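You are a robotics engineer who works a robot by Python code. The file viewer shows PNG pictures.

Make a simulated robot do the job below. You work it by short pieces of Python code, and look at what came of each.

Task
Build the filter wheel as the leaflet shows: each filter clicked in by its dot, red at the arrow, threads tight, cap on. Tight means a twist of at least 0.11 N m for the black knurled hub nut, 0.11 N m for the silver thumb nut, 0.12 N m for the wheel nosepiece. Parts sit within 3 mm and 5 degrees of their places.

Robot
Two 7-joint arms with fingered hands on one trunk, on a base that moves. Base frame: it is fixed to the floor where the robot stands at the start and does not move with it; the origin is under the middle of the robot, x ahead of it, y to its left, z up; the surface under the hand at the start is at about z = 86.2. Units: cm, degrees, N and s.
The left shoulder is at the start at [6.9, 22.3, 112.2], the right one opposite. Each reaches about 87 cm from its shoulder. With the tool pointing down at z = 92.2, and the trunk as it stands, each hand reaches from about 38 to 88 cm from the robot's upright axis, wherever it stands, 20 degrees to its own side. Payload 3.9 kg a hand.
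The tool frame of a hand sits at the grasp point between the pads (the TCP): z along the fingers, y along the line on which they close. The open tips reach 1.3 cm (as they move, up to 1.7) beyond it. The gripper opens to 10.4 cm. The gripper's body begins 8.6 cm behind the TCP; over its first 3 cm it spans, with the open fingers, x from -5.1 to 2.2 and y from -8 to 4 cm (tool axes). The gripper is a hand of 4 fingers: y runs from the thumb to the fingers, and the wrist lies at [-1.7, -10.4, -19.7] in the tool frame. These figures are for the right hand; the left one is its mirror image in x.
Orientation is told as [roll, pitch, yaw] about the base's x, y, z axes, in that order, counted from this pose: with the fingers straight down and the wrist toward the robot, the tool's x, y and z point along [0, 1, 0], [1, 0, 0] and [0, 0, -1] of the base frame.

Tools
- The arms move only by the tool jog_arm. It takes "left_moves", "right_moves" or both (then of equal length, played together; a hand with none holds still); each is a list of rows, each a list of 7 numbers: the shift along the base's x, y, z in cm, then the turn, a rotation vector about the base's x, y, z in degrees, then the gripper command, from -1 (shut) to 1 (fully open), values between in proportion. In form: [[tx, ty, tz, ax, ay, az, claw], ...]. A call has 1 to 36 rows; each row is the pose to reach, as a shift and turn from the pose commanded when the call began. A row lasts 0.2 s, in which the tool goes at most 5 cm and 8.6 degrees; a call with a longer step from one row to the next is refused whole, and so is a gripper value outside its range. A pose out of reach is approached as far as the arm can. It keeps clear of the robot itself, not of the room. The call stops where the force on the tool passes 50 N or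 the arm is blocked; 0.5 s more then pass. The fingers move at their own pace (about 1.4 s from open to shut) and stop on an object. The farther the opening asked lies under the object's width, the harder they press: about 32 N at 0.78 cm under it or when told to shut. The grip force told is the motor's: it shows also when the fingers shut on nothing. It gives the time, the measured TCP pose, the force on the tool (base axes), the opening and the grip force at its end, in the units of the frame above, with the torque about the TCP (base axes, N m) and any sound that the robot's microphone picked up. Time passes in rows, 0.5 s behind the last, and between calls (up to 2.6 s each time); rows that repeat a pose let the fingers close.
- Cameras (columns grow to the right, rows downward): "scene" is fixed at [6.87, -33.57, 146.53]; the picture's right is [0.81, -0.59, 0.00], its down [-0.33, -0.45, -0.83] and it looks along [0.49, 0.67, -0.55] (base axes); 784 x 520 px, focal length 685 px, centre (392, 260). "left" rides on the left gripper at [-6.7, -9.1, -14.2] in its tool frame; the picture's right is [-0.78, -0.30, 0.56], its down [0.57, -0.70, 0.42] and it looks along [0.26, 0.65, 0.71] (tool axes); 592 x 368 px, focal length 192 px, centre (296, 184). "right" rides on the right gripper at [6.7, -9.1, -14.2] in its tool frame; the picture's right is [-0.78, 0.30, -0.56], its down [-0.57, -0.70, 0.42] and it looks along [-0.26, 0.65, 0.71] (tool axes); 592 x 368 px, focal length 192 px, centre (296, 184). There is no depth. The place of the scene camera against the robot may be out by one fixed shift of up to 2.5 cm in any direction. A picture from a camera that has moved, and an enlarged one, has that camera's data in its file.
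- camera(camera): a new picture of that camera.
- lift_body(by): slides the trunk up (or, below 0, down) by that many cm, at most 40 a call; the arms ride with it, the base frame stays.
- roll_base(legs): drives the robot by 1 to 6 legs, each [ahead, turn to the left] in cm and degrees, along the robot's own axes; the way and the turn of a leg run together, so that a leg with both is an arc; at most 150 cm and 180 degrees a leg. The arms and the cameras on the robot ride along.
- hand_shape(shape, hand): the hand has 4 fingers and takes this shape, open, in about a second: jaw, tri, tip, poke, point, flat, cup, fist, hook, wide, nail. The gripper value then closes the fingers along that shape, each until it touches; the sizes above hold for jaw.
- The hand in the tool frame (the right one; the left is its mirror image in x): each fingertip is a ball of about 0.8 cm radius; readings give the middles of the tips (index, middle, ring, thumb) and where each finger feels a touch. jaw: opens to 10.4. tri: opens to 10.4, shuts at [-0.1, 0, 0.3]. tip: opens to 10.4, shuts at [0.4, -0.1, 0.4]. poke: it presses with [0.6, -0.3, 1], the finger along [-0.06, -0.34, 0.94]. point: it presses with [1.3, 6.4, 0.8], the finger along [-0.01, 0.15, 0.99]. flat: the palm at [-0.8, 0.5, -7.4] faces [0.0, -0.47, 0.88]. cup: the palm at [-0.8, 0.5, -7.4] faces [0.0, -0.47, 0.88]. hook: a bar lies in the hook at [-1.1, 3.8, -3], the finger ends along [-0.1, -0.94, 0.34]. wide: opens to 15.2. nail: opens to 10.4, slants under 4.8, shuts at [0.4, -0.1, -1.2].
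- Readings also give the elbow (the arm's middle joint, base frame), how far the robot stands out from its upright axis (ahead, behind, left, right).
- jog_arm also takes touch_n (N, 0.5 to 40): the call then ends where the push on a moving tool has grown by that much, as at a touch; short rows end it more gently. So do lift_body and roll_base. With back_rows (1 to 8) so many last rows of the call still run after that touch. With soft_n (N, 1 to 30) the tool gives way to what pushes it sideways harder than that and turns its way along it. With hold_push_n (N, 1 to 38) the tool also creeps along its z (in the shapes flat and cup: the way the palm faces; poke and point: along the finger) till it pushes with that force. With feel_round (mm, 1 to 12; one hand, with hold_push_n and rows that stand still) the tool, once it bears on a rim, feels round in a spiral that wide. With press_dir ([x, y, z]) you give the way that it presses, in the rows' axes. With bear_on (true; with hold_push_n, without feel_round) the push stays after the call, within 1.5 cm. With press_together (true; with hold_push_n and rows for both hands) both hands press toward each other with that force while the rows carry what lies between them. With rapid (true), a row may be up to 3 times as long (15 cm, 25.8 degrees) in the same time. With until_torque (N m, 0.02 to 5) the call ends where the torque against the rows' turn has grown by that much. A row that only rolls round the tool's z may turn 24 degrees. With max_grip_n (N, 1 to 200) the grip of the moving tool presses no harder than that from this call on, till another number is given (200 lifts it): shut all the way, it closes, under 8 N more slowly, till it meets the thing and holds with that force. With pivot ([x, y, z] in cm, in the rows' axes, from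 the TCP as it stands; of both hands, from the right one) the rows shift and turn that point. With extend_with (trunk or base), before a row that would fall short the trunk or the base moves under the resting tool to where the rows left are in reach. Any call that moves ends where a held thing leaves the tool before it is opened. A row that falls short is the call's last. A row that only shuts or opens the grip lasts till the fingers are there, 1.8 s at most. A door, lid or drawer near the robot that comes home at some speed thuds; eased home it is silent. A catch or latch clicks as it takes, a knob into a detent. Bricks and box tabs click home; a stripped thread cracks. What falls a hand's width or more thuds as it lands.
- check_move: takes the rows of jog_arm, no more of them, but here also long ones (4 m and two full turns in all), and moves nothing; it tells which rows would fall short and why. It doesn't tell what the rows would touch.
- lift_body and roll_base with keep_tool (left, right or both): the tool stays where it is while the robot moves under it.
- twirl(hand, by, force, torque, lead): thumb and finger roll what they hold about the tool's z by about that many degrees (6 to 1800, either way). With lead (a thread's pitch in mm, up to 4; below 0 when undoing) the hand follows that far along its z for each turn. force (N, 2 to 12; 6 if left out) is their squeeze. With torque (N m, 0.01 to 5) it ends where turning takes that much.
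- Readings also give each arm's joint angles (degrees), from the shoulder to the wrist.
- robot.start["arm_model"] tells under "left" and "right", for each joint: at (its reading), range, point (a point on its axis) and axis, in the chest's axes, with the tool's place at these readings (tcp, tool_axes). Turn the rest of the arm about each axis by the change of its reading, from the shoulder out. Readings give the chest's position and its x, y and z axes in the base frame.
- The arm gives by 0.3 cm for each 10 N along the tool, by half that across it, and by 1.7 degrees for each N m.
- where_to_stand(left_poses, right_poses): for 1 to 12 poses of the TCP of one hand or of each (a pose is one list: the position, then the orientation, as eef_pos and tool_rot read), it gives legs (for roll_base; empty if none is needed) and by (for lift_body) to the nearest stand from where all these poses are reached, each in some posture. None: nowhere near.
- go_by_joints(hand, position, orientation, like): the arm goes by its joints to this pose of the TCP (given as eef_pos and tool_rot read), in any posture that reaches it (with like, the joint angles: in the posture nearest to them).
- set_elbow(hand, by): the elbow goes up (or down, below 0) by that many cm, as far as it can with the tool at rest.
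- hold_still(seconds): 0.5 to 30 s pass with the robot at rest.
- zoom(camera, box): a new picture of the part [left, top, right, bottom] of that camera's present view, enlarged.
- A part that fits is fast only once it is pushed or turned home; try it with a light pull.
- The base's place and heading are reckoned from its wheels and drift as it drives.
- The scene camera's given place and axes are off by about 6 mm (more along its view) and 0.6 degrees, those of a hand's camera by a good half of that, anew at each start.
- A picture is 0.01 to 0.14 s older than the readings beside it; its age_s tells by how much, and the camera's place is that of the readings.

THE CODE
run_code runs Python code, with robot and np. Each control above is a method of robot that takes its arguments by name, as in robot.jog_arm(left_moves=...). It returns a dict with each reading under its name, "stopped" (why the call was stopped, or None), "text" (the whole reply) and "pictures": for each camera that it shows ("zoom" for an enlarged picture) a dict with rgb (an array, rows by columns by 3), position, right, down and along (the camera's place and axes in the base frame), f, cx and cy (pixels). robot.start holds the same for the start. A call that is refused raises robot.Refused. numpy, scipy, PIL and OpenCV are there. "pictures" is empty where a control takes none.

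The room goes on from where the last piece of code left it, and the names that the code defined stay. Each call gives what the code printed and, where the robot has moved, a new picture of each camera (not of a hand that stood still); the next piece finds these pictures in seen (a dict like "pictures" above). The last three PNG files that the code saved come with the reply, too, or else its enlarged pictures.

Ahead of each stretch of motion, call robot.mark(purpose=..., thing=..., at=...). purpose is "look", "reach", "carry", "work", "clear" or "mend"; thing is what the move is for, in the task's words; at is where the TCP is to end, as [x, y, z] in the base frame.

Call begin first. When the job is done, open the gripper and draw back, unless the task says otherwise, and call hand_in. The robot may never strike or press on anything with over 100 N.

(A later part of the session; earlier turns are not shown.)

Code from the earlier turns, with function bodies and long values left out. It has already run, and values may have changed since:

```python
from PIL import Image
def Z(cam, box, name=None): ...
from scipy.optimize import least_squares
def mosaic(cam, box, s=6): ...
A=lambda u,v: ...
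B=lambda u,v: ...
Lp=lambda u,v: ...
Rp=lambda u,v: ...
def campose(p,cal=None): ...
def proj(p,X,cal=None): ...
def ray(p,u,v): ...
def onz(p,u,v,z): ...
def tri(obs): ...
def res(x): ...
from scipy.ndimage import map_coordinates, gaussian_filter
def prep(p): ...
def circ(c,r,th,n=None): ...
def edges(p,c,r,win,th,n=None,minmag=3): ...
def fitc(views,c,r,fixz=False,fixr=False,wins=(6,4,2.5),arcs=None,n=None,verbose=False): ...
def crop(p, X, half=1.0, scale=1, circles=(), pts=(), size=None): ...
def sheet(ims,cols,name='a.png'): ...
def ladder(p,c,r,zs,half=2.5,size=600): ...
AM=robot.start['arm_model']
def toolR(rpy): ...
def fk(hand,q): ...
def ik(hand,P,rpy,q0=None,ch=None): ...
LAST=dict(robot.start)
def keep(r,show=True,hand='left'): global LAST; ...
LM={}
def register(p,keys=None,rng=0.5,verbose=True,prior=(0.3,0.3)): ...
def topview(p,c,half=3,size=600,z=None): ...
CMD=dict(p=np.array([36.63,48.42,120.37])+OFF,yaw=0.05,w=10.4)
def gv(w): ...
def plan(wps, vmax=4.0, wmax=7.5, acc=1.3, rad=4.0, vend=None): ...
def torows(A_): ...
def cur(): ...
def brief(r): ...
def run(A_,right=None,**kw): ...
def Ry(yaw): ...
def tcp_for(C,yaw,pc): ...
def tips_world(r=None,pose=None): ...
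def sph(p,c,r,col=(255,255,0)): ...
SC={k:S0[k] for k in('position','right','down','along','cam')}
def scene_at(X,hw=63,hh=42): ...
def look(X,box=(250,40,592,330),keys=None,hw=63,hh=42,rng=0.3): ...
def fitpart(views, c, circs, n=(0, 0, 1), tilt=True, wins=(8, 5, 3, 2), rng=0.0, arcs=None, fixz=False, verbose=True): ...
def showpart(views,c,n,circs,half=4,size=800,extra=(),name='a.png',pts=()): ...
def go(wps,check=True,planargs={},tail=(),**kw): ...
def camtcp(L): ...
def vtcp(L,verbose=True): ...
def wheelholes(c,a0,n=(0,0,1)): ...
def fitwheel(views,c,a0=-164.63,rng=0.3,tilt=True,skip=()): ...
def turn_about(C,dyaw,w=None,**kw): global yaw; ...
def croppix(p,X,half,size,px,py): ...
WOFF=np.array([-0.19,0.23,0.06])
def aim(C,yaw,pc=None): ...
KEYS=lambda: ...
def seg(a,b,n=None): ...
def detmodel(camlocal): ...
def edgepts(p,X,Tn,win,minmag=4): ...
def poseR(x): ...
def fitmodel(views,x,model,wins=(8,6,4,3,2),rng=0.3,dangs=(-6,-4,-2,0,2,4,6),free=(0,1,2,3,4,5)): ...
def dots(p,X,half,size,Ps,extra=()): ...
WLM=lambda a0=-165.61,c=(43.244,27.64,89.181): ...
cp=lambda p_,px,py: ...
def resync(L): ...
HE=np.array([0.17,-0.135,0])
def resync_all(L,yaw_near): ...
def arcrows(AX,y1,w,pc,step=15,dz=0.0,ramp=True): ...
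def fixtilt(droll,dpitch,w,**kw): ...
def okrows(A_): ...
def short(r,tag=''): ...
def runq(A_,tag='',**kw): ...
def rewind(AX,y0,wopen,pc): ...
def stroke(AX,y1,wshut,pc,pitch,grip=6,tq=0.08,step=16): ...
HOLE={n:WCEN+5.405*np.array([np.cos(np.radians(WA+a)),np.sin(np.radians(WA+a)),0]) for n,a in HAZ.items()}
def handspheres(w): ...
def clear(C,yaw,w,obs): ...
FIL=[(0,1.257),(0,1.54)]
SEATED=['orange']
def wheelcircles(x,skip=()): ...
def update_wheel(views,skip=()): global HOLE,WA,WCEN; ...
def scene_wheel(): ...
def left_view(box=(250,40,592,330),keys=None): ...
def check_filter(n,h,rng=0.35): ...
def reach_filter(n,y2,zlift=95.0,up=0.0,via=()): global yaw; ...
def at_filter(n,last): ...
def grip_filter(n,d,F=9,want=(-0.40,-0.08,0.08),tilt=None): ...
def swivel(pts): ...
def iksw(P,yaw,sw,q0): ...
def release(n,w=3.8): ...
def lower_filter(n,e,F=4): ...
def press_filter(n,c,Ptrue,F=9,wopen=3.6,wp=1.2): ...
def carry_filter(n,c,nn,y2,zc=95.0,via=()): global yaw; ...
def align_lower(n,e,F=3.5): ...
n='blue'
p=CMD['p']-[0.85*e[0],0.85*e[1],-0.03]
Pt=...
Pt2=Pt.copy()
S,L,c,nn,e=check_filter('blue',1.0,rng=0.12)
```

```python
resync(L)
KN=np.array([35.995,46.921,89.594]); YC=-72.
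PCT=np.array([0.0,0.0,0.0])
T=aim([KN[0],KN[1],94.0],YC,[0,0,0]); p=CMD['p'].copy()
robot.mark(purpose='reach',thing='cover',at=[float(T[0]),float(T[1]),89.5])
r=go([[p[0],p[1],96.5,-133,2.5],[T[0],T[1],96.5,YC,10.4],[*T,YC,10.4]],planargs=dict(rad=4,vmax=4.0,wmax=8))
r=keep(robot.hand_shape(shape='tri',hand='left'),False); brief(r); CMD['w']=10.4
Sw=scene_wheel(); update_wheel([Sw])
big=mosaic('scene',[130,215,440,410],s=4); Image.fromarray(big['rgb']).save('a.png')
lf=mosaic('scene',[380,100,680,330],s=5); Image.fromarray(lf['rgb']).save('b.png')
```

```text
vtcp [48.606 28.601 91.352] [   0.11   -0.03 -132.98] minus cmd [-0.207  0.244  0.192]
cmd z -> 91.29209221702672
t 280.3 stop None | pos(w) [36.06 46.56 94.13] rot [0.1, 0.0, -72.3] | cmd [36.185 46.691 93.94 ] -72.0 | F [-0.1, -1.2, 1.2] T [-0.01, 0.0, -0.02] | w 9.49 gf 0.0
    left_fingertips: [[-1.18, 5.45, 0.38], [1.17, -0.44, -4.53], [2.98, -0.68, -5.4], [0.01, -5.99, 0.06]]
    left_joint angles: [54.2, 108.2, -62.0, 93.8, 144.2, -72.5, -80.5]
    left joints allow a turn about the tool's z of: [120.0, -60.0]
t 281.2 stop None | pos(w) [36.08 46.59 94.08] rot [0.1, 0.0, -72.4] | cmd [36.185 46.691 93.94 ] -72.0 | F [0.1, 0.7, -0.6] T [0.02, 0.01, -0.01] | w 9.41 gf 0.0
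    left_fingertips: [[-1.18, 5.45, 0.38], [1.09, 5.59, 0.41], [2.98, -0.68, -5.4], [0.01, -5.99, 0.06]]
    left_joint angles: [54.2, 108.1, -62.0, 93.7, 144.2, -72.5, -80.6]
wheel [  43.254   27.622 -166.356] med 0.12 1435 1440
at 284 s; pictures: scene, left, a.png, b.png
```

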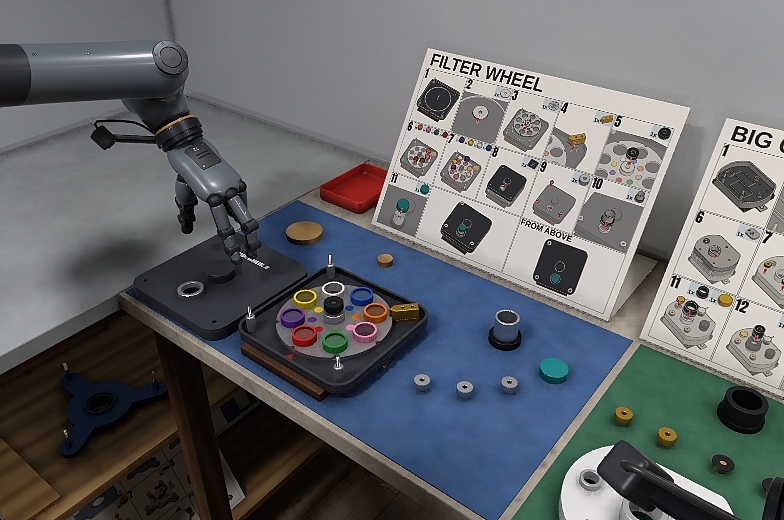

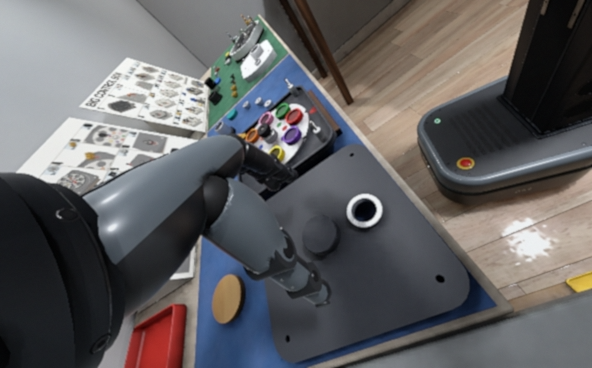

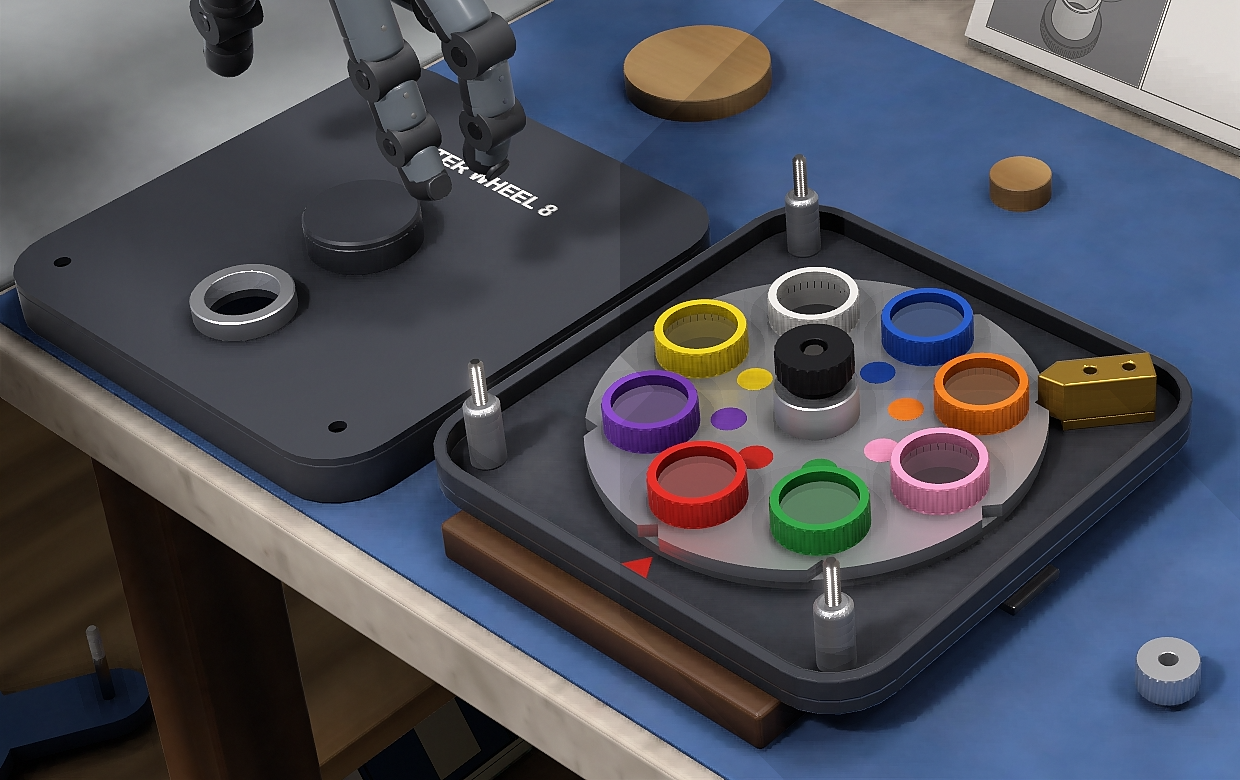

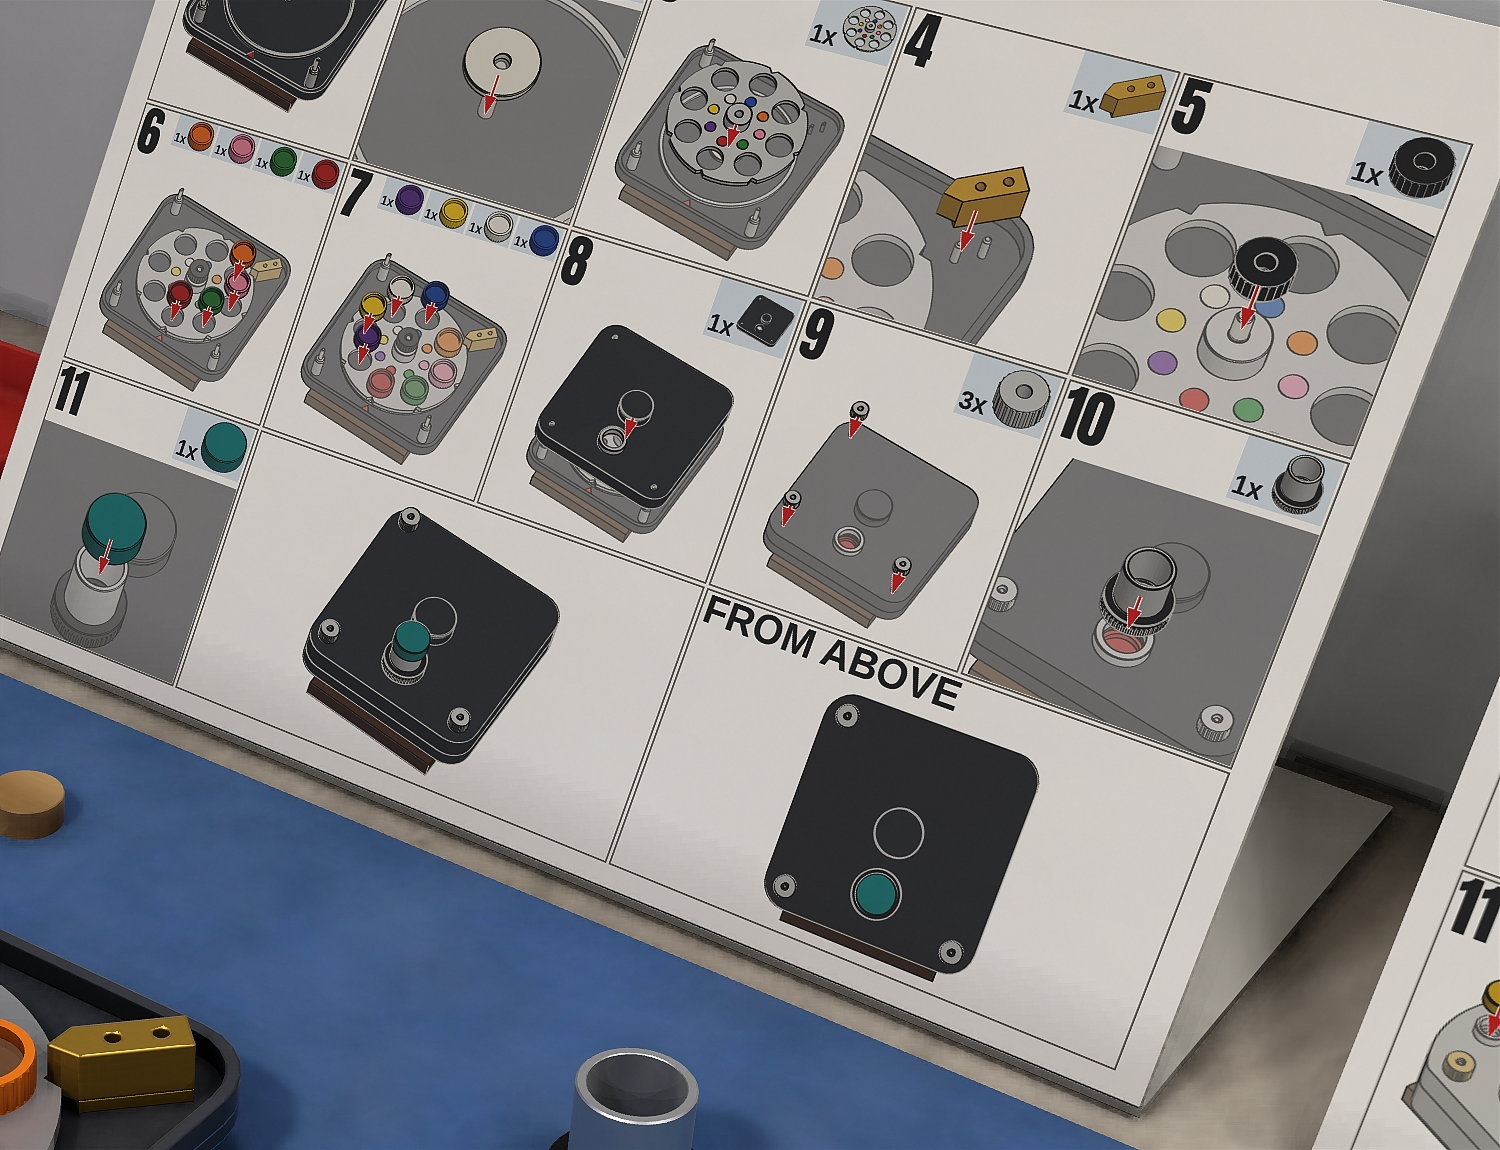

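```python
for n in HOLE:
    x=None
    def fz(z):
        return z
    th=np.radians(np.arange(0,360,4.)); z=1.0
    for w in (4,3,2):
        E=[(dz,r_,edges(Sw,HOLE[n]+[0,0,z+dz],r_,w,th,minmag=4)) for dz,r_ in FIL]
        s=least_squares(lambda y:np.concatenate([np.sum((proj(Sw,circ(HOLE[n]+[0,0,y[0]+dz],r_,e_[0]))-e_[1])*e_[2],1) for dz,r_,e_ in E]),[z],loss='cauchy',f_scale=0.6); z=s.x[0]
    print(n,round(z,3),end='; ')
print()
print(LM['coverholes'],LM['port'],LM['knob'])
print(LAST['left_elbow'],AM['left']['range'])
L=mosaic('left',[220,60,500,368]); L['dv']=np.r_[-0.25,-0.1,-0.05,0,0,0]; register(L,['coverholes','port','knob'],rng=0.48); L['cmd']=cur(); P,Rt=vtcp(L)
sheet([crop(L,c_,r_+0.8,size=380,circles=[(c_,r_)]) for k in ['coverholes','port','knob'] for c_,r_ in LM[k]],3)
q=np.array(LAST['left_joint angles']); sw=swivel(fk('left',q)[2]); print('sw',sw)
for y in (-72,-50,-30):
    for Pq in ([36.2,46.7,89.5],[43.4,27.4,94]):
        for s_ in (sw,):
            o=iksw(np.array(Pq),y,s_,q); print(y,Pq,o[0].round(0),round(o[1],2),o[2].round(0))
```

```text
red 1.0; green 1.0; pink 1.001; orange 1.001; blue 1.0; white 1.001; yellow 1.0; purple 0.999; 
[(array([41.322, 56.273, 88.19 ]), 0.295), (array([26.64 , 52.245, 88.19 ]), 0.295), (array([30.669, 37.562, 88.19 ]), 0.295)] [(array([30.783, 45.492, 88.963]), 1.299)] [(array([35.995, 46.921, 89.594]), 2.023)]
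[1.25, 49.82, 121.19] [[-66.0, 170.0], [-23.0, 147.0], [-147.0, 147.0], [2.0, 144.0], [-164.0, 164.0], [-115.0, 115.0], [-172.0, 172.0]]
reg left [-0.29  -0.039 -0.193 -0.161 -0.125 -0.051] med 0.31 292 327 of 380
vtcp [35.831 46.748 94.049] [  0.19  -0.12 -72.31] minus cmd [-0.354  0.057  0.109]
sw 114.2965099424746
-72 [36.2, 46.7, 89.5] [ 27. 104. -38.  93. 142. -69. -81.] 0.0 [  2.  50. 119.]
-72 [43.4, 27.4, 94] [  98.   92. -101.  108.  136.  -52.  -55.] 0.0 [  9.  47. 123.]
-50 [36.2, 46.7, 89.5] [ 113.  115. -128.  104.  135.  -52.  -62.] 0.0 [ -2.  50. 121.]
-50 [43.4, 27.4, 94] [ 109.   98. -115.  119.  118.  -38.  -23.] 0.0 [  6.  48. 124.]
-30 [36.2, 46.7, 89.5] [  90.  120. -108.  116.  121.  -38.  -34.] 0.0 [ -5.  49. 122.]
-30 [43.4, 27.4, 94] [ 123.  100. -134.  128.   88.  -31.   18.] 0.0 [  5.  48. 125.]
at 288 s; pictures: a.png
```

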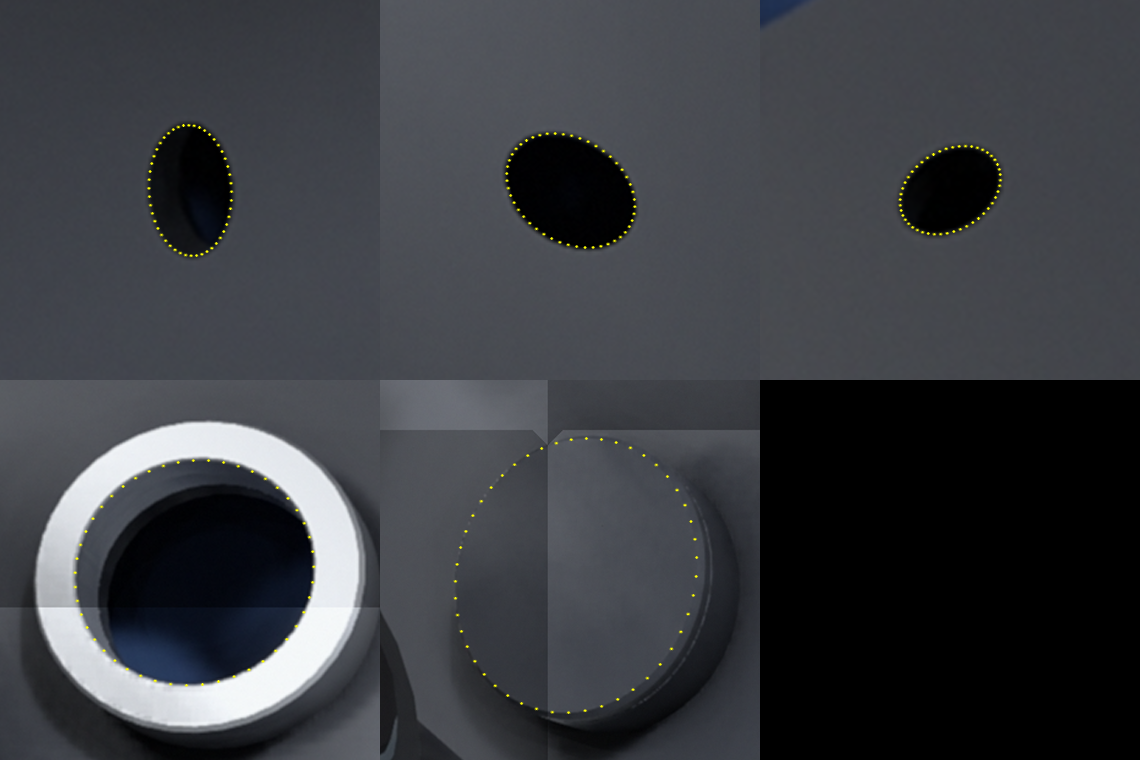

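```python
for y in (-72,-50,-30,-10):
    for s_ in (114,95,80,65,50):
        out=[]
        for Pq in ([36.2,46.7,89.5],[43.4,27.4,94]):
            o=iksw(np.array(Pq),y,s_,np.array([70,60,-60,90,120,-70,-50.]) if s_<100 else q); out.append(f"{o[0].round(0)} e{o[1]:.1f} ez{o[2][2]:.0f}")
        print(y,s_,*out)
```

```text
-72 114 [ 25. 104. -36.  93. 141. -69. -81.] e0.0 ez119 [  97.   92. -100.  108.  136.  -52.  -55.] e0.0 ez123
-72 95 [  0.  91.   0.  93. 126. -77. -72.] e0.0 ez113 [ 48.  88. -43. 109. 120. -63. -45.] e0.0 ez115
-72 80 [ -0.  80.   9.  95. 115. -85. -68.] e0.0 ez108 [ 33.  78. -21. 109. 109. -73. -40.] e0.0 ez109
-72 65 [  2.  69.  15.  95. 105. -94. -65.] e0.0 ez103 [ 27.  66.  -9. 109.  99. -83. -37.] e0.0 ez104
-72 50 [   6.   59.   21.   96.   95. -103.  -63.] e0.0 ez98 [ 25.  54.  -1. 109.  90. -94. -37.] e0.0 ez99
-50 114 [ 115.  115. -130.  104.  134.  -52.  -62.] e0.0 ez121 [ 108.   98. -113.  119.  118.  -38.  -23.] e0.0 ez124
-50 95 [ 134.  118. -147.  104.  129.  -54.  -60.] e0.4 ez120 [ 35.  92. -32. 119. 104. -53. -15.] e0.0 ez115
-50 80 [ 134.  119. -147.  104.  128.  -54.  -59.] e0.8 ez119 [ 22.  80. -14. 119.  95. -64. -13.] e0.0 ez109
-50 65 [ 135.  120. -147.  105.  126.  -54.  -58.] e1.2 ez119 [ 19.  67.  -5. 118.  86. -75. -13.] e0.0 ez103
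-50 50 [ 135.  121. -147.  106.  125.  -54.  -58.] e1.6 ez119 [ 18.  54.   1. 118.  77. -86. -15.] e0.0 ez98
-30 114 [  91.  120. -109.  116.  121.  -38.  -34.] e0.0 ez122 [ 122.  100. -133.  128.   88.  -32.   18.] e0.0 ez125
-30 95 [ 137.  131. -147.  115.  103.  -49.  -28.] e0.0 ez115 [ 27.  94. -28. 127.  83. -50.  17.] e0.0 ez115
-30 80 [ 138.  132. -147.  115.  102.  -50.  -28.] e0.4 ez114 [ 17.  81. -13. 126.  77. -62.  14.] e0.0 ez108
-30 65 [ 138.  133. -147.  115.  101.  -51.  -27.] e0.7 ez114 [ 14.  67.  -6. 125.  70. -73.  11.] e0.0 ez102
-30 50 [ 139.  134. -147.  116.  100.  -51.  -27.] e1.1 ez114 [ 15.  54.  -1. 125.  63. -84.   7.] e0.0 ez97
-10 114 [  83.  124. -105.  126.   91.  -29.    8.] e0.0 ez122 [ 127.   99. -141.  132.   62.  -37.   58.] e0.0 ez125
-10 95 [ 127.  133. -142.  124.   80.  -43.    6.] e0.0 ez115 [ 29.  94. -33. 132.  65. -55.  48.] e0.0 ez115
-10 80 [ 135.  137. -147.  123.   78.  -47.    5.] e0.2 ez113 [ 17.  81. -17. 131.  60. -67.  42.] e0.0 ez108
-10 65 [ 135.  138. -147.  123.   78.  -48.    4.] e0.5 ez113 [ 15.  67. -10. 130.  54. -78.  36.] e0.0 ez102
-10 50 [ 135.  138. -147.  124.   78.  -48.    4.] e0.8 ez112 [ 14.  53.  -5. 129.  47. -87.  29.] e0.0 ez96
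at 288 s; pictures: none, as the robot has not moved
```

```python
r=keep(robot.set_elbow(hand='left',by=-14),False); brief(r); print(r['left_elbow'])
L=mosaic('left',[220,60,500,368]); L['dv']=np.r_[-0.25,-0.1,-0.05,0,0,0]; register(L,['coverholes','port','knob'],rng=0.48); L['cmd']=cur(); P,Rt=vtcp(L); print('true',P+Rt@HE, 'cmd+WOFF',CMD['p']+WOFF)
```

```text
t 292.6 stop None | pos(w) [36.04 46.78 93.93] rot [0.1, 0.0, -72.3] | cmd [36.185 46.691 93.94 ] -72.0 | F [-0.3, -0.6, 0.0] T [-0.01, -0.01, -0.02] | w 9.58 gf 0.1
    left_fingertips: [[-1.18, 5.45, 0.38], [1.09, 5.91, 0.39], [2.98, -0.68, -5.4], [0.01, -5.99, 0.06]]
    left_joint angles: [2.3, 79.2, 14.1, 94.5, 114.4, -91.8, -64.0]
[0.68, 51.32, 107.65]
reg left [-0.267 -0.048 -0.176 -0.125 -0.055 -0.064] med 0.31 289 327 of 380
vtcp [35.863 46.703 94.03 ] [  0.13  -0.07 -72.33] minus cmd [-0.322  0.012  0.09 ]
true [35.984 46.883 94.03 ] cmd+WOFF [35.995 46.921 94.   ]
at 295 s; pictures: scene, 2114_zoom.png, 2115_zoom.png, 2116_zoom.png
```

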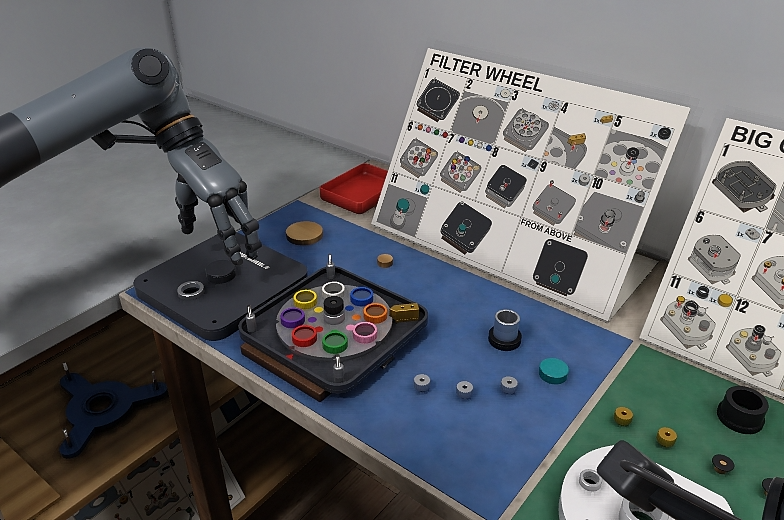

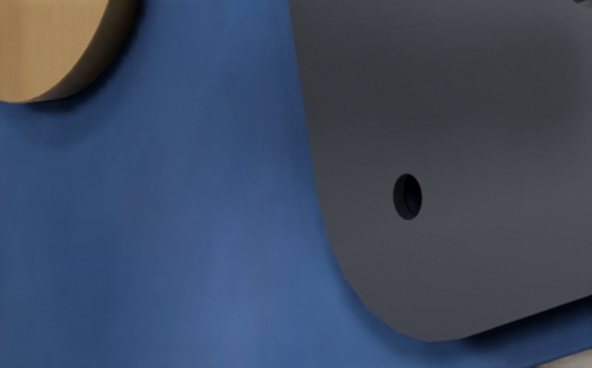

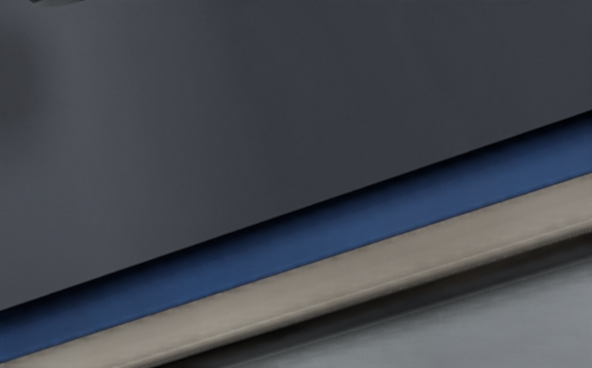

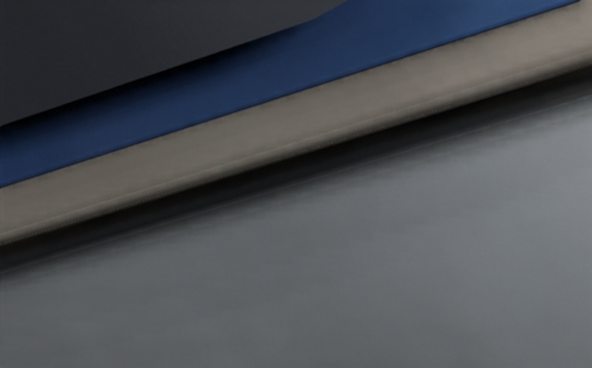

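```python
T=aim([KN[0],KN[1],89.47],YC,[0.0,0.05,0])+[0.01,0.03,-0.02]
robot.mark(purpose='reach',thing='cover',at=[float(T[0]),float(T[1]),float(T[2])])
CMD['w']=9.6
r=go([[T[0],T[1],91.5,YC,6.6],[*T,YC,5.2]],planargs=dict(vmax=1.4,acc=0.7,vend=0.35,rad=1),tail=[[*T,YC,5.2]])
L=mosaic('left',[220,60,560,368]); L['dv']=np.r_[-0.25,-0.1,-0.15,0,0,0]; register(L,['coverholes','port'],rng=0.3); L['cmd']=cur(); P,Rt=vtcp(L); print('true',P+Rt@HE, 'cmd+WOFF',CMD['p']+WOFF)
S=scene_at(KN); tp=np.array([P+Rt@(HE+t) for t in r['left_fingertips']]); print(tp, np.linalg.norm((tp-KN)[:,:2],axis=1))
sheet([crop(p_,KN,5,size=700,circles=[(KN,2.02)],pts=tp) for p_ in (S,L)],2)
```

```text
t 296.9 stop None | pos(w) [36.18 46.88 89.46] rot [0.1, 0.0, -72.4] | cmd [36.18  46.769 89.39 ] -72.0 | F [-0.7, -0.1, 0.2] T [0.01, -0.02, -0.02] | w 5.0 gf 0.0
    left_fingertips: [[-0.98, 3.25, 0.37], [1.1, 3.18, 0.39], [2.98, -0.73, -5.55], [0.16, -3.38, 0.21]]
    left_joint angles: [1.6, 75.9, 10.5, 93.7, 110.9, -88.9, -67.3]
    left joints allow a turn about the tool's z of: [120.0, -210.0]
reg left [-0.257 -0.211 -0.023 -0.137 -0.23  -0.105] med 0.38 191 258 of 258
vtcp [36.028 46.925 89.415] [  0.27  -0.16 -72.3 ] minus cmd [-0.151  0.156  0.025]
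true [36.149 47.105 89.415] cmd+WOFF [35.99  46.999 89.45 ]
[[36.205 43.711 89.049]
 [38.166 44.41  89.039]
 [38.736 48.713 94.977]
 [35.275 50.374 89.196]] [3.217 3.319 3.275 3.527]
at 297 s; pictures: scene, left, a.png
```

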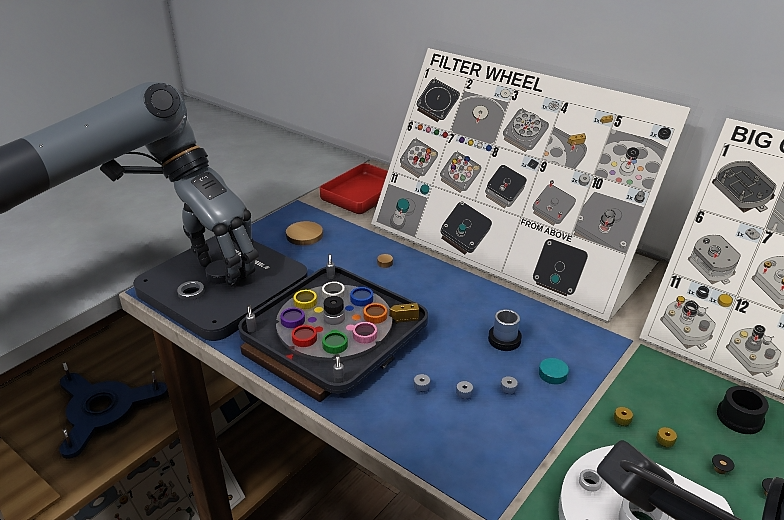

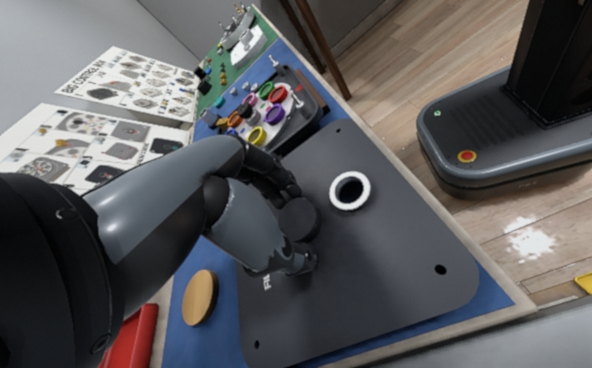

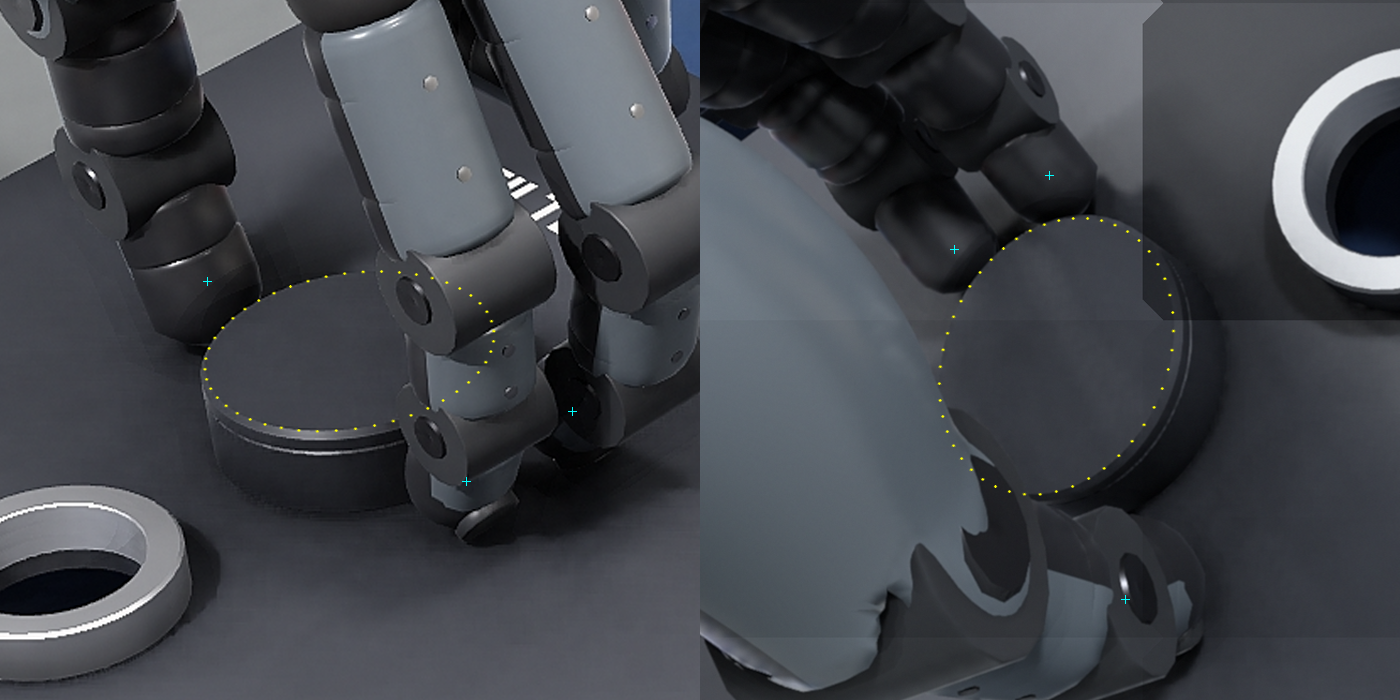

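```python
p=CMD['p']+[-0.05,-0.1,0.0]
r=run([[*p,YC,2.6],[*p,YC,2.6],[*p,YC,2.6]],max_grip_n=20)
CC0=np.array([35.995,46.921,88.19])
COV=[(c_-CC0,r_) for c_,r_ in LM['coverholes']]+[(LM['port'][0][0]-CC0,1.299),(LM['port'][0][0]-CC0,1.785),(LM['knob'][0][0]-CC0,2.023)]
print(COV)
print(LM['ring'])
```

```text
t 298.1 stop None | pos(w) [35.99 46.73 89.4 ] rot [0.1, 0.0, -72.3] | cmd [36.13  46.669 89.39 ] -72.0 | F [-0.9, 1.0, 1.0] T [0.0, -0.01, 0.04] | w 3.37 gf 20.5
    left_mean force: [0.0, 1.22, -0.32]
    left_fingertips: [[-0.91, 2.46, 0.42], [1.0, 2.47, 0.38], [2.97, -0.71, -6.04], [-0.07, -2.61, 0.31]]
    left_touch: [[-0.74, 2.04, 0.32], [0.89, 1.92, 0.32], -, [0.06, -1.98, 0.32]]
    left_joint angles: [1.1, 75.9, 10.8, 94.2, 110.9, -88.7, -67.0]
    left joints allow a turn about the tool's z of: [120.0, -210.0]
[(array([5.327, 9.352, 0.   ]), 0.295), (array([-9.355,  5.324,  0.   ]), 0.295), (array([-5.326, -9.359,  0.   ]), 0.295), (array([-5.212, -1.429,  0.773]), 1.299), (array([-5.212, -1.429,  0.773]), 1.785), (array([0.   , 0.   , 1.404]), 2.023)]
[(array([43.266, 27.632, 88.664]), 7.095)]
at 298 s; pictures: scene, left
```

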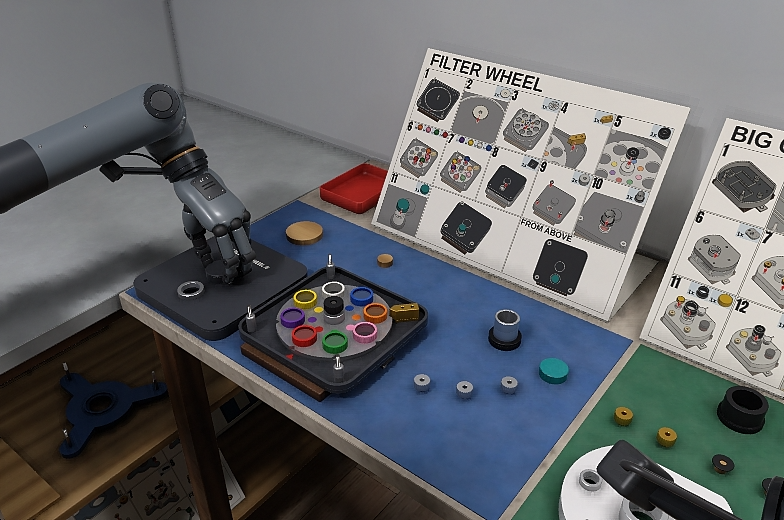

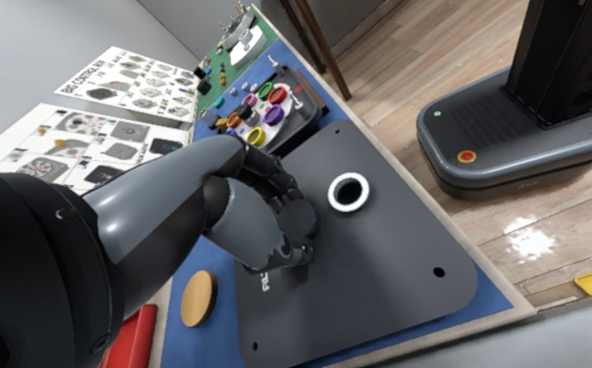

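```python
for k in ['coverholes','port','knob']: LM.pop(k,None)
STUD=np.array([[48.574,36.987,92.28],[33.917,32.954,92.28],[37.926,18.271,92.28]])
def cov_circles(x,use=(0,1,2,3,4)):
    Rm=poseR(x); return [(x[:3]+Rm@COV[i][0],COV[i][1],Rm[:,2]) for i in use]
def scene_cover(x):
    uv=np.array([proj(SC,c_) for c_,_,_ in cov_circles(x)]); l,t=(uv.min(0)-[16,16]).astype(int); r_,b=(uv.max(0)+[18,18]).astype(int)
    r_=max(r_,l+132); b=max(b,t+88)
    p=mosaic('scene',[l,t,r_,b]); p['dv']=np.array([.01,.01,.005,0,.007,0]); return p
def snapcirc(p,c_,r_,nn,rng):
    # best image shift of one circle
    g=prep(p); th=np.radians(np.arange(0,360,8.)); X=circ(c_,r_,th,nn); uv=proj(p,X)-0.5; t=proj(p,circ(c_,r_,th+1e-3,nn))-0.5-uv; t/=np.linalg.norm(t,axis=1)[:,None]; m=np.stack([t[:,1],-t[:,0]],1)
    pos,Rm=campose(p); R_=int(rng*p['f']/((c_-pos)@Rm[:,2])); gx=np.arange(-R_,R_+1); D=np.stack(np.meshgrid(gx,gx),-1).reshape(-1,2)
    P1=uv[None]+D[:,None]+2*m; P2=uv[None]+D[:,None]-2*m
    sc=np.minimum(np.sqrt(sum((map_coordinates(ch,[P1[...,1],P1[...,0]],order=1,mode='nearest')-map_coordinates(ch,[P2[...,1],P2[...,0]],order=1,mode='nearest'))**2 for ch in g)),25).mean(1)
    k=np.argmax(sc); return proj(p,c_)+D[k],sc[k]
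def fitcover(S,L,x0,useS=(0,1,2,3,4),useL=(0,1,2,3,4),lm=(),rng=0.6,prior=(0.15,0.15),dv0=(-0.25,-0.1,-0.08,0,0,0),show=True):
    x=np.r_[x0,dv0].astype(float); views=[(S,useS),(L,useL)]; dv0=np.array(dv0,float); L['dv']=dv0.copy()
    pri=lambda y:np.r_[(y[6:9]-dv0[:3])/prior[0],(y[9:]-dv0[3:])/prior[1]]
    if rng>0:
        obs=[]
        for p,use in views:
            for i in use:
                if i==4: continue
                c_,r_,nn=cov_circles(x,(i,))[0]; uv,sc=snapcirc(p,c_,r_,nn,rng)
                if sc>10: obs.append((p,i,uv))
                else: print('not found',p['cam'],i,round(sc,1))
        def f0(y):
            L['dv']=y[6:]; return np.r_[np.concatenate([(proj(p,cov_circles(y,(i,))[0][0])-uv) for p,i,uv in obs]),pri(y),(y[3:6]-x0[3:6])/3]
        x=least_squares(f0,x,loss='soft_l1',f_scale=1.0).x; L['dv']=x[6:]
    th=np.radians(np.arange(0,360,5.)); fixed=[c_ for k in lm for c_ in LM[k]]
    for w in (5,3,2):
        E=[(p,i,edges(p,*cov_circles(x,(i,))[0][:2],w,th,cov_circles(x,(i,))[0][2],minmag=3)) for p,use in views for i in use]
        E2=[(c_,r_,edges(L,c_,r_,w+1,th,minmag=5)) for c_,r_ in fixed]
        def f(y):
            L['dv']=y[6:]; o=[]
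            for p,i,e in E:
                c_,r_,nn=cov_circles(y,(i,))[0]; o.append(np.sum((proj(p,circ(c_,r_,e[0],nn))-e[1])*e[2],1))
            for c_,r_,e in E2:
                if len(e[0]): o.append(np.sum((proj(L,circ(c_,r_,e[0]))-e[1])*e[2],1))
            return np.r_[np.concatenate(o),pri(y)]
        x=least_squares(f,x,loss='cauchy',f_scale=0.6).x; rr=f(x)[:-6]
    print('cover',x[:3],'tilt',x[3:5].round(2),'yaw',x[5].round(2),'| dv',x[6:],'med',np.median(abs(rr)).round(2),(abs(rr)<1).sum(),len(rr))
    print('holes - studs',[(c_[0]-s_).round(3).tolist() for c_,s_ in zip(cov_circles(x,(0,1,2)),STUD)])
    if show:
        ims=[]
        for p,use in views:
            for i in (0,1,2,3):
                c_,r_,nn=cov_circles(x,(i,))[0]; ims.append(crop(p,c_,r_+0.7,size=380,circles=[(c_,r_,(255,255,0),nn)]+([(STUD[i],0.2,(0,255,255))] if i<3 else [])))
        sheet(ims,4)
    return x[:6]
xc=np.r_[CC0,0,0,0]
S=scene_cover(xc); L=mosaic('left',[210,30,500,368]); L['cmd']=cur()
xc=fitcover(S,L,xc,useS=(1,2,3,4),lm=('wheel',))
print(Ry(YC).T@(xc[:3]-CMD['p']-WOFF))
```

```text
cover [36.002 46.927 88.197] tilt [-0.01 -0.08] yaw 0.01 | dv [-0.26  -0.116 -0.009 -0.044  0.112 -0.084] med 0.35 1310 1517
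holes - studs [[-7.246, 19.292, -4.077], [-7.27, 19.296, -4.096], [-7.249, 19.296, -4.089]]
[ 0.068 -0.007  1.253]
at 298 s; pictures: a.png
```

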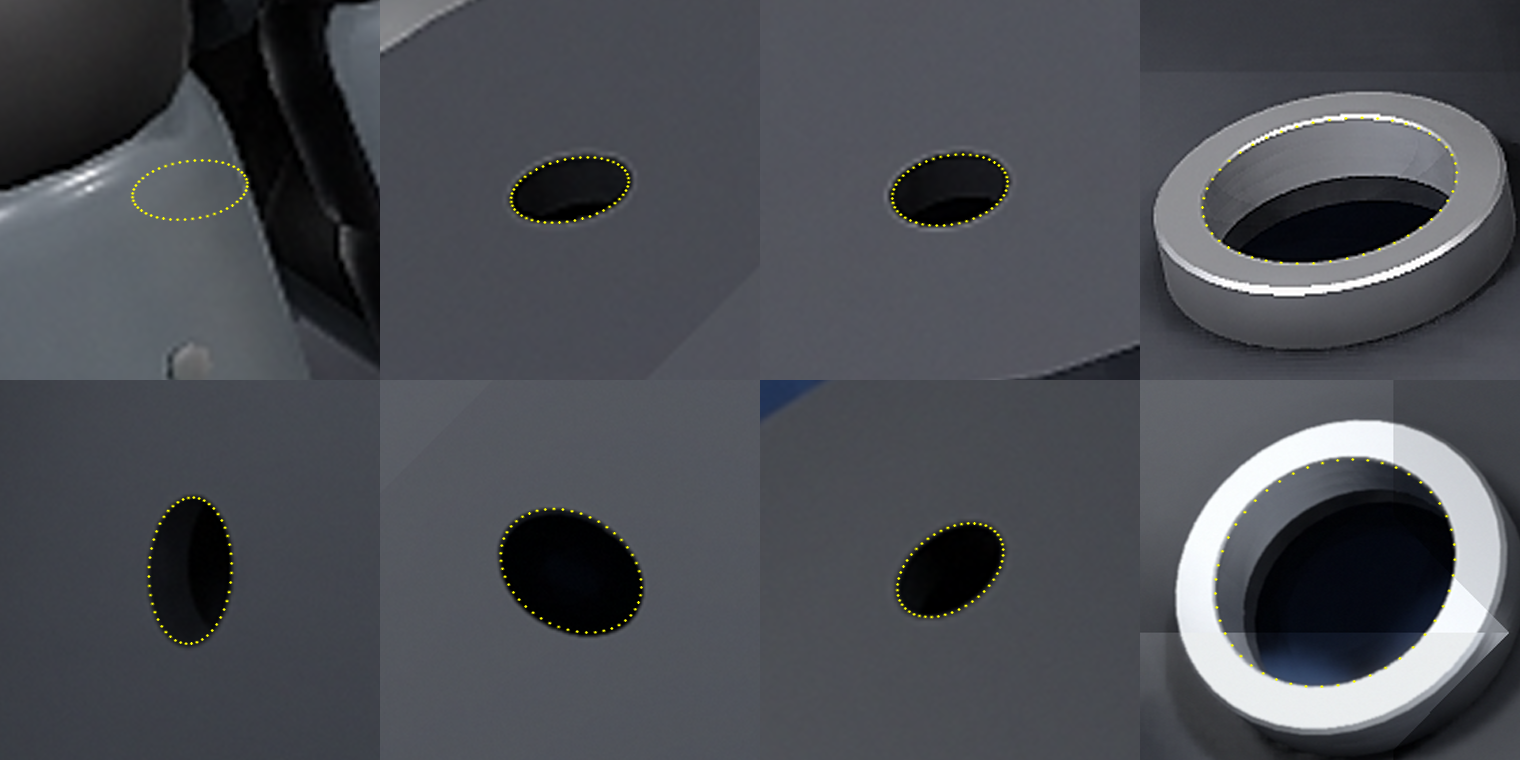

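```python
p=CMD['p'].copy(); T=p+np.r_[(STUD-np.array([c_[0] for c_ in cov_circles(xc,(0,1,2))])).mean(0)[:2],91.0-88.19]
robot.mark(purpose='carry',thing='cover',at=[float(t) for t in T])
r=run([[p[0],p[1],p[2]+dz,YC,2.6] for dz in (0.3,0.9,1.6,2.0)])
x0=xc+[0,0,2,0,0,0]
S=scene_cover(x0); L=mosaic('left',[210,30,500,368]); L['cmd']=cur()
xc=fitcover(S,L,x0,useS=(1,2,3,4),lm=('wheel',))
print(Ry(YC).T@(xc[:3]-CMD['p']-WOFF))
```

```text
t 299.3 stop None | pos(w) [36.21 46.8  91.41] rot [0.1, 0.0, -72.4] | cmd [36.13  46.669 91.39 ] -72.0 | F [-0.3, 0.3, -4.3] T [0.03, 0.0, 0.0] | w 3.33 gf 20.6
    left_fingertips: [[-0.91, 2.46, 0.42], [1.0, 2.47, 0.38], [2.99, -0.51, -6.47], [-0.07, -2.61, 0.31]]
    left_touch: [[-0.77, 2.11, 0.39], [0.93, 2.0, 0.32], -, [0.07, -2.06, 0.36]]
    left_joint angles: [1.6, 77.1, 12.5, 94.5, 112.2, -90.4, -65.7]
    left joints allow a turn about the tool's z of: [120.0, -210.0]
cover [36.011 46.947 90.159] tilt [ 0.38 -0.4 ] yaw -0.57 | dv [-0.264 -0.15  -0.106  0.003 -0.028 -0.105] med 0.35 1253 1473
holes - studs [[-7.143, 19.258, -2.022], [-7.207, 19.411, -2.15], [-7.334, 19.371, -2.221]]
[ 0.083 -0.024  1.291]
at 299 s; pictures: scene, left, a.png
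```

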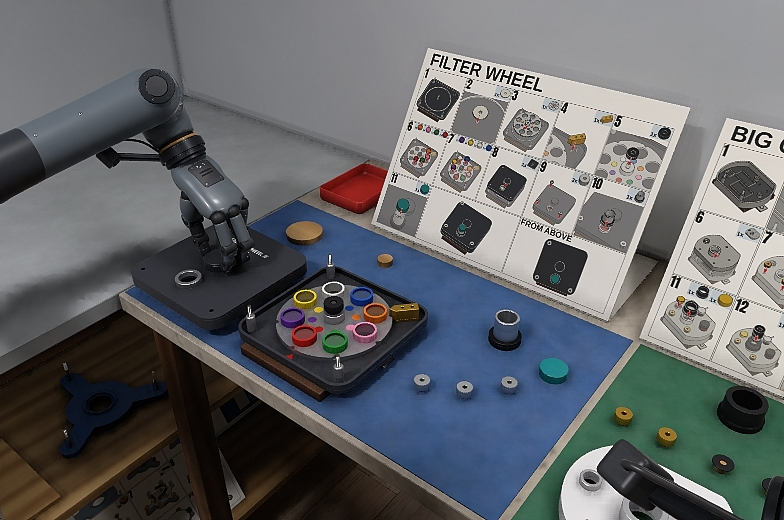

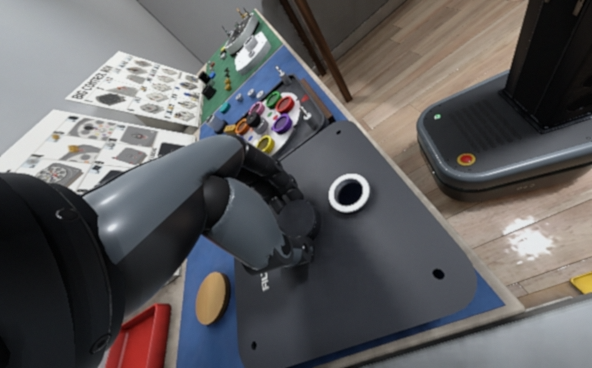

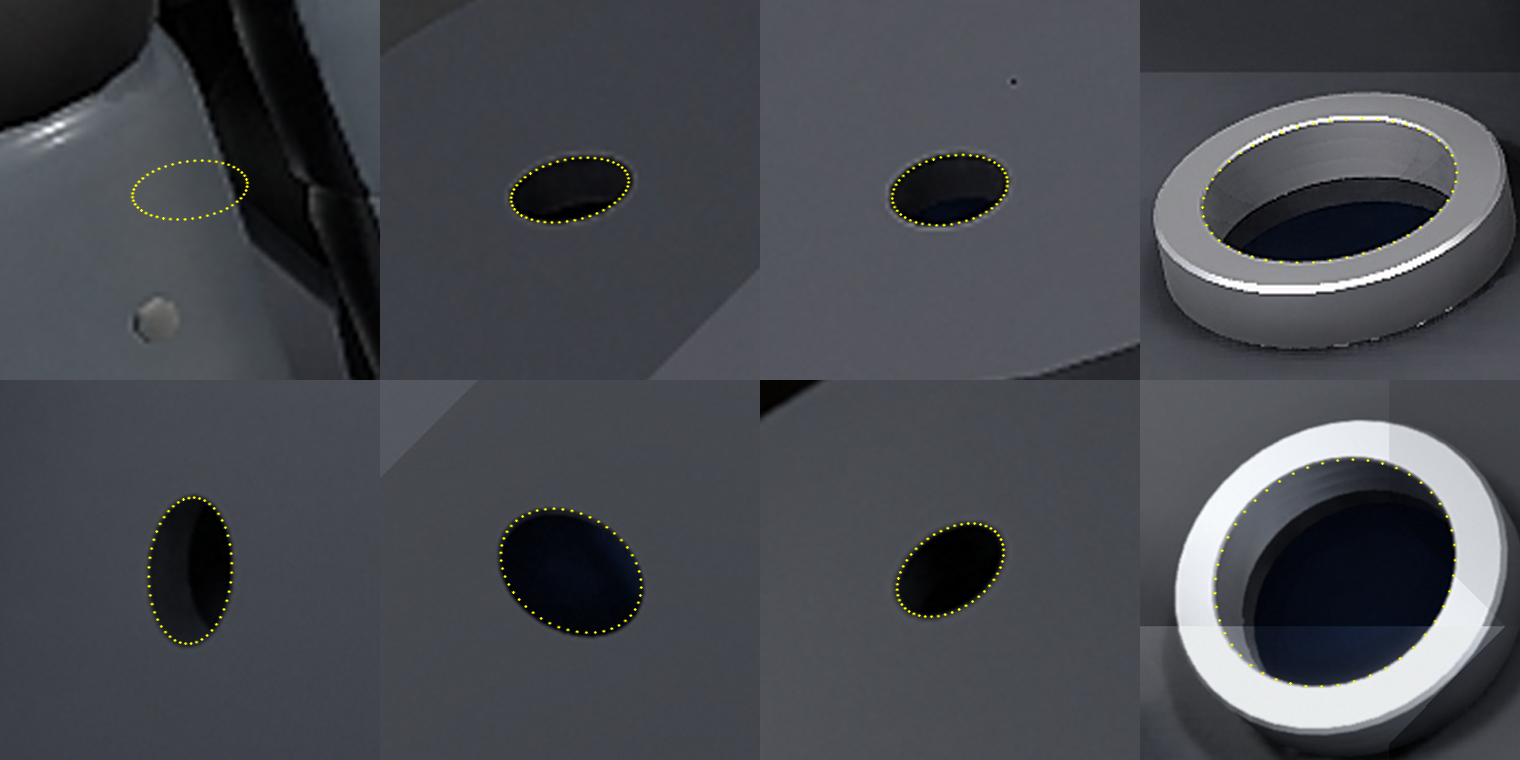

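```python
CT=np.r_[STUD[:,:2].mean(0)-np.mean([c_[0][:2] for c_ in COV[:3]],0),91.0]; print(CT)
p=CMD['p'].copy(); y2=YC+0.55; T=p+np.r_[CT[:2]-xc[:2],93.15-xc[2]]; zc=p[2]+(96.3-xc[2])
r=go([[p[0],p[1],zc,YC,2.6],[T[0],T[1],zc,y2,2.6],[*T,y2,2.6]],planargs=dict(rad=2.5,vmax=2.6,acc=0.6,vend=0.35))
x0=np.r_[CT[:2],93.15,xc[3:5],0]
S=scene_cover(x0); L=mosaic('left',[120,30,500,368]); L['cmd']=cur()
print([(k,proj(dict(L,dv=np.zeros(6)),LM[k][0][0]).round(0)/6+[120,30]) for k in LM])
xc=fitcover(S,L,x0,useS=(1,2,3,4),lm=('n1','n2','n3'))
print(Ry(y2).T@(xc[:3]-CMD['p']-WOFF))
```

```text
[43.257 27.632 91.   ]
t 303.0 stop None | pos(w) [43.38 27.46 94.41] rot [-0.1, 0.3, -71.8] | cmd [43.375 27.353 94.381] -71.45 | F [0.7, -0.2, -3.5] T [0.01, -0.02, 0.02] | w 3.33 gf 19.9
    left_fingertips: [[-0.91, 2.46, 0.42], [1.0, 2.47, 0.38], [2.99, -0.51, -6.47], [0.02, -2.6, 0.33]]
    left_touch: [[-0.73, 2.05, 0.4], [0.86, 2.04, 0.4], -, [0.17, -1.99, 0.25]]
    left_joint angles: [28.9, 70.0, -12.6, 108.3, 102.4, -80.8, -37.8]
    left joints allow a turn about the tool's z of: [150.0, -190.0]
[('n1', array([301.167, 151.333])), ('n2', array([284.667, 142.333])), ('n3', array([265.333, 143.167])), ('ring', array([326.333, 233.333])), ('wheel', array([365.833, 206.167])), ('cap', array([244.167, 151.5  ])), ('nose', array([229.667, 176.167]))]
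cover [43.36  27.589 93.115] tilt [ 0.3  -0.84] yaw -0.59 | dv [-0.293 -0.158 -0.155 -0.043 -0.086 -0.152] med 0.35 638 790
holes - studs [[0.208, -0.102, 0.964], [0.144, 0.055, 0.729], [0.013, 0.015, 0.707]]
[0.168 0.05  1.326]
at 303 s; pictures: scene, left, a.png
```

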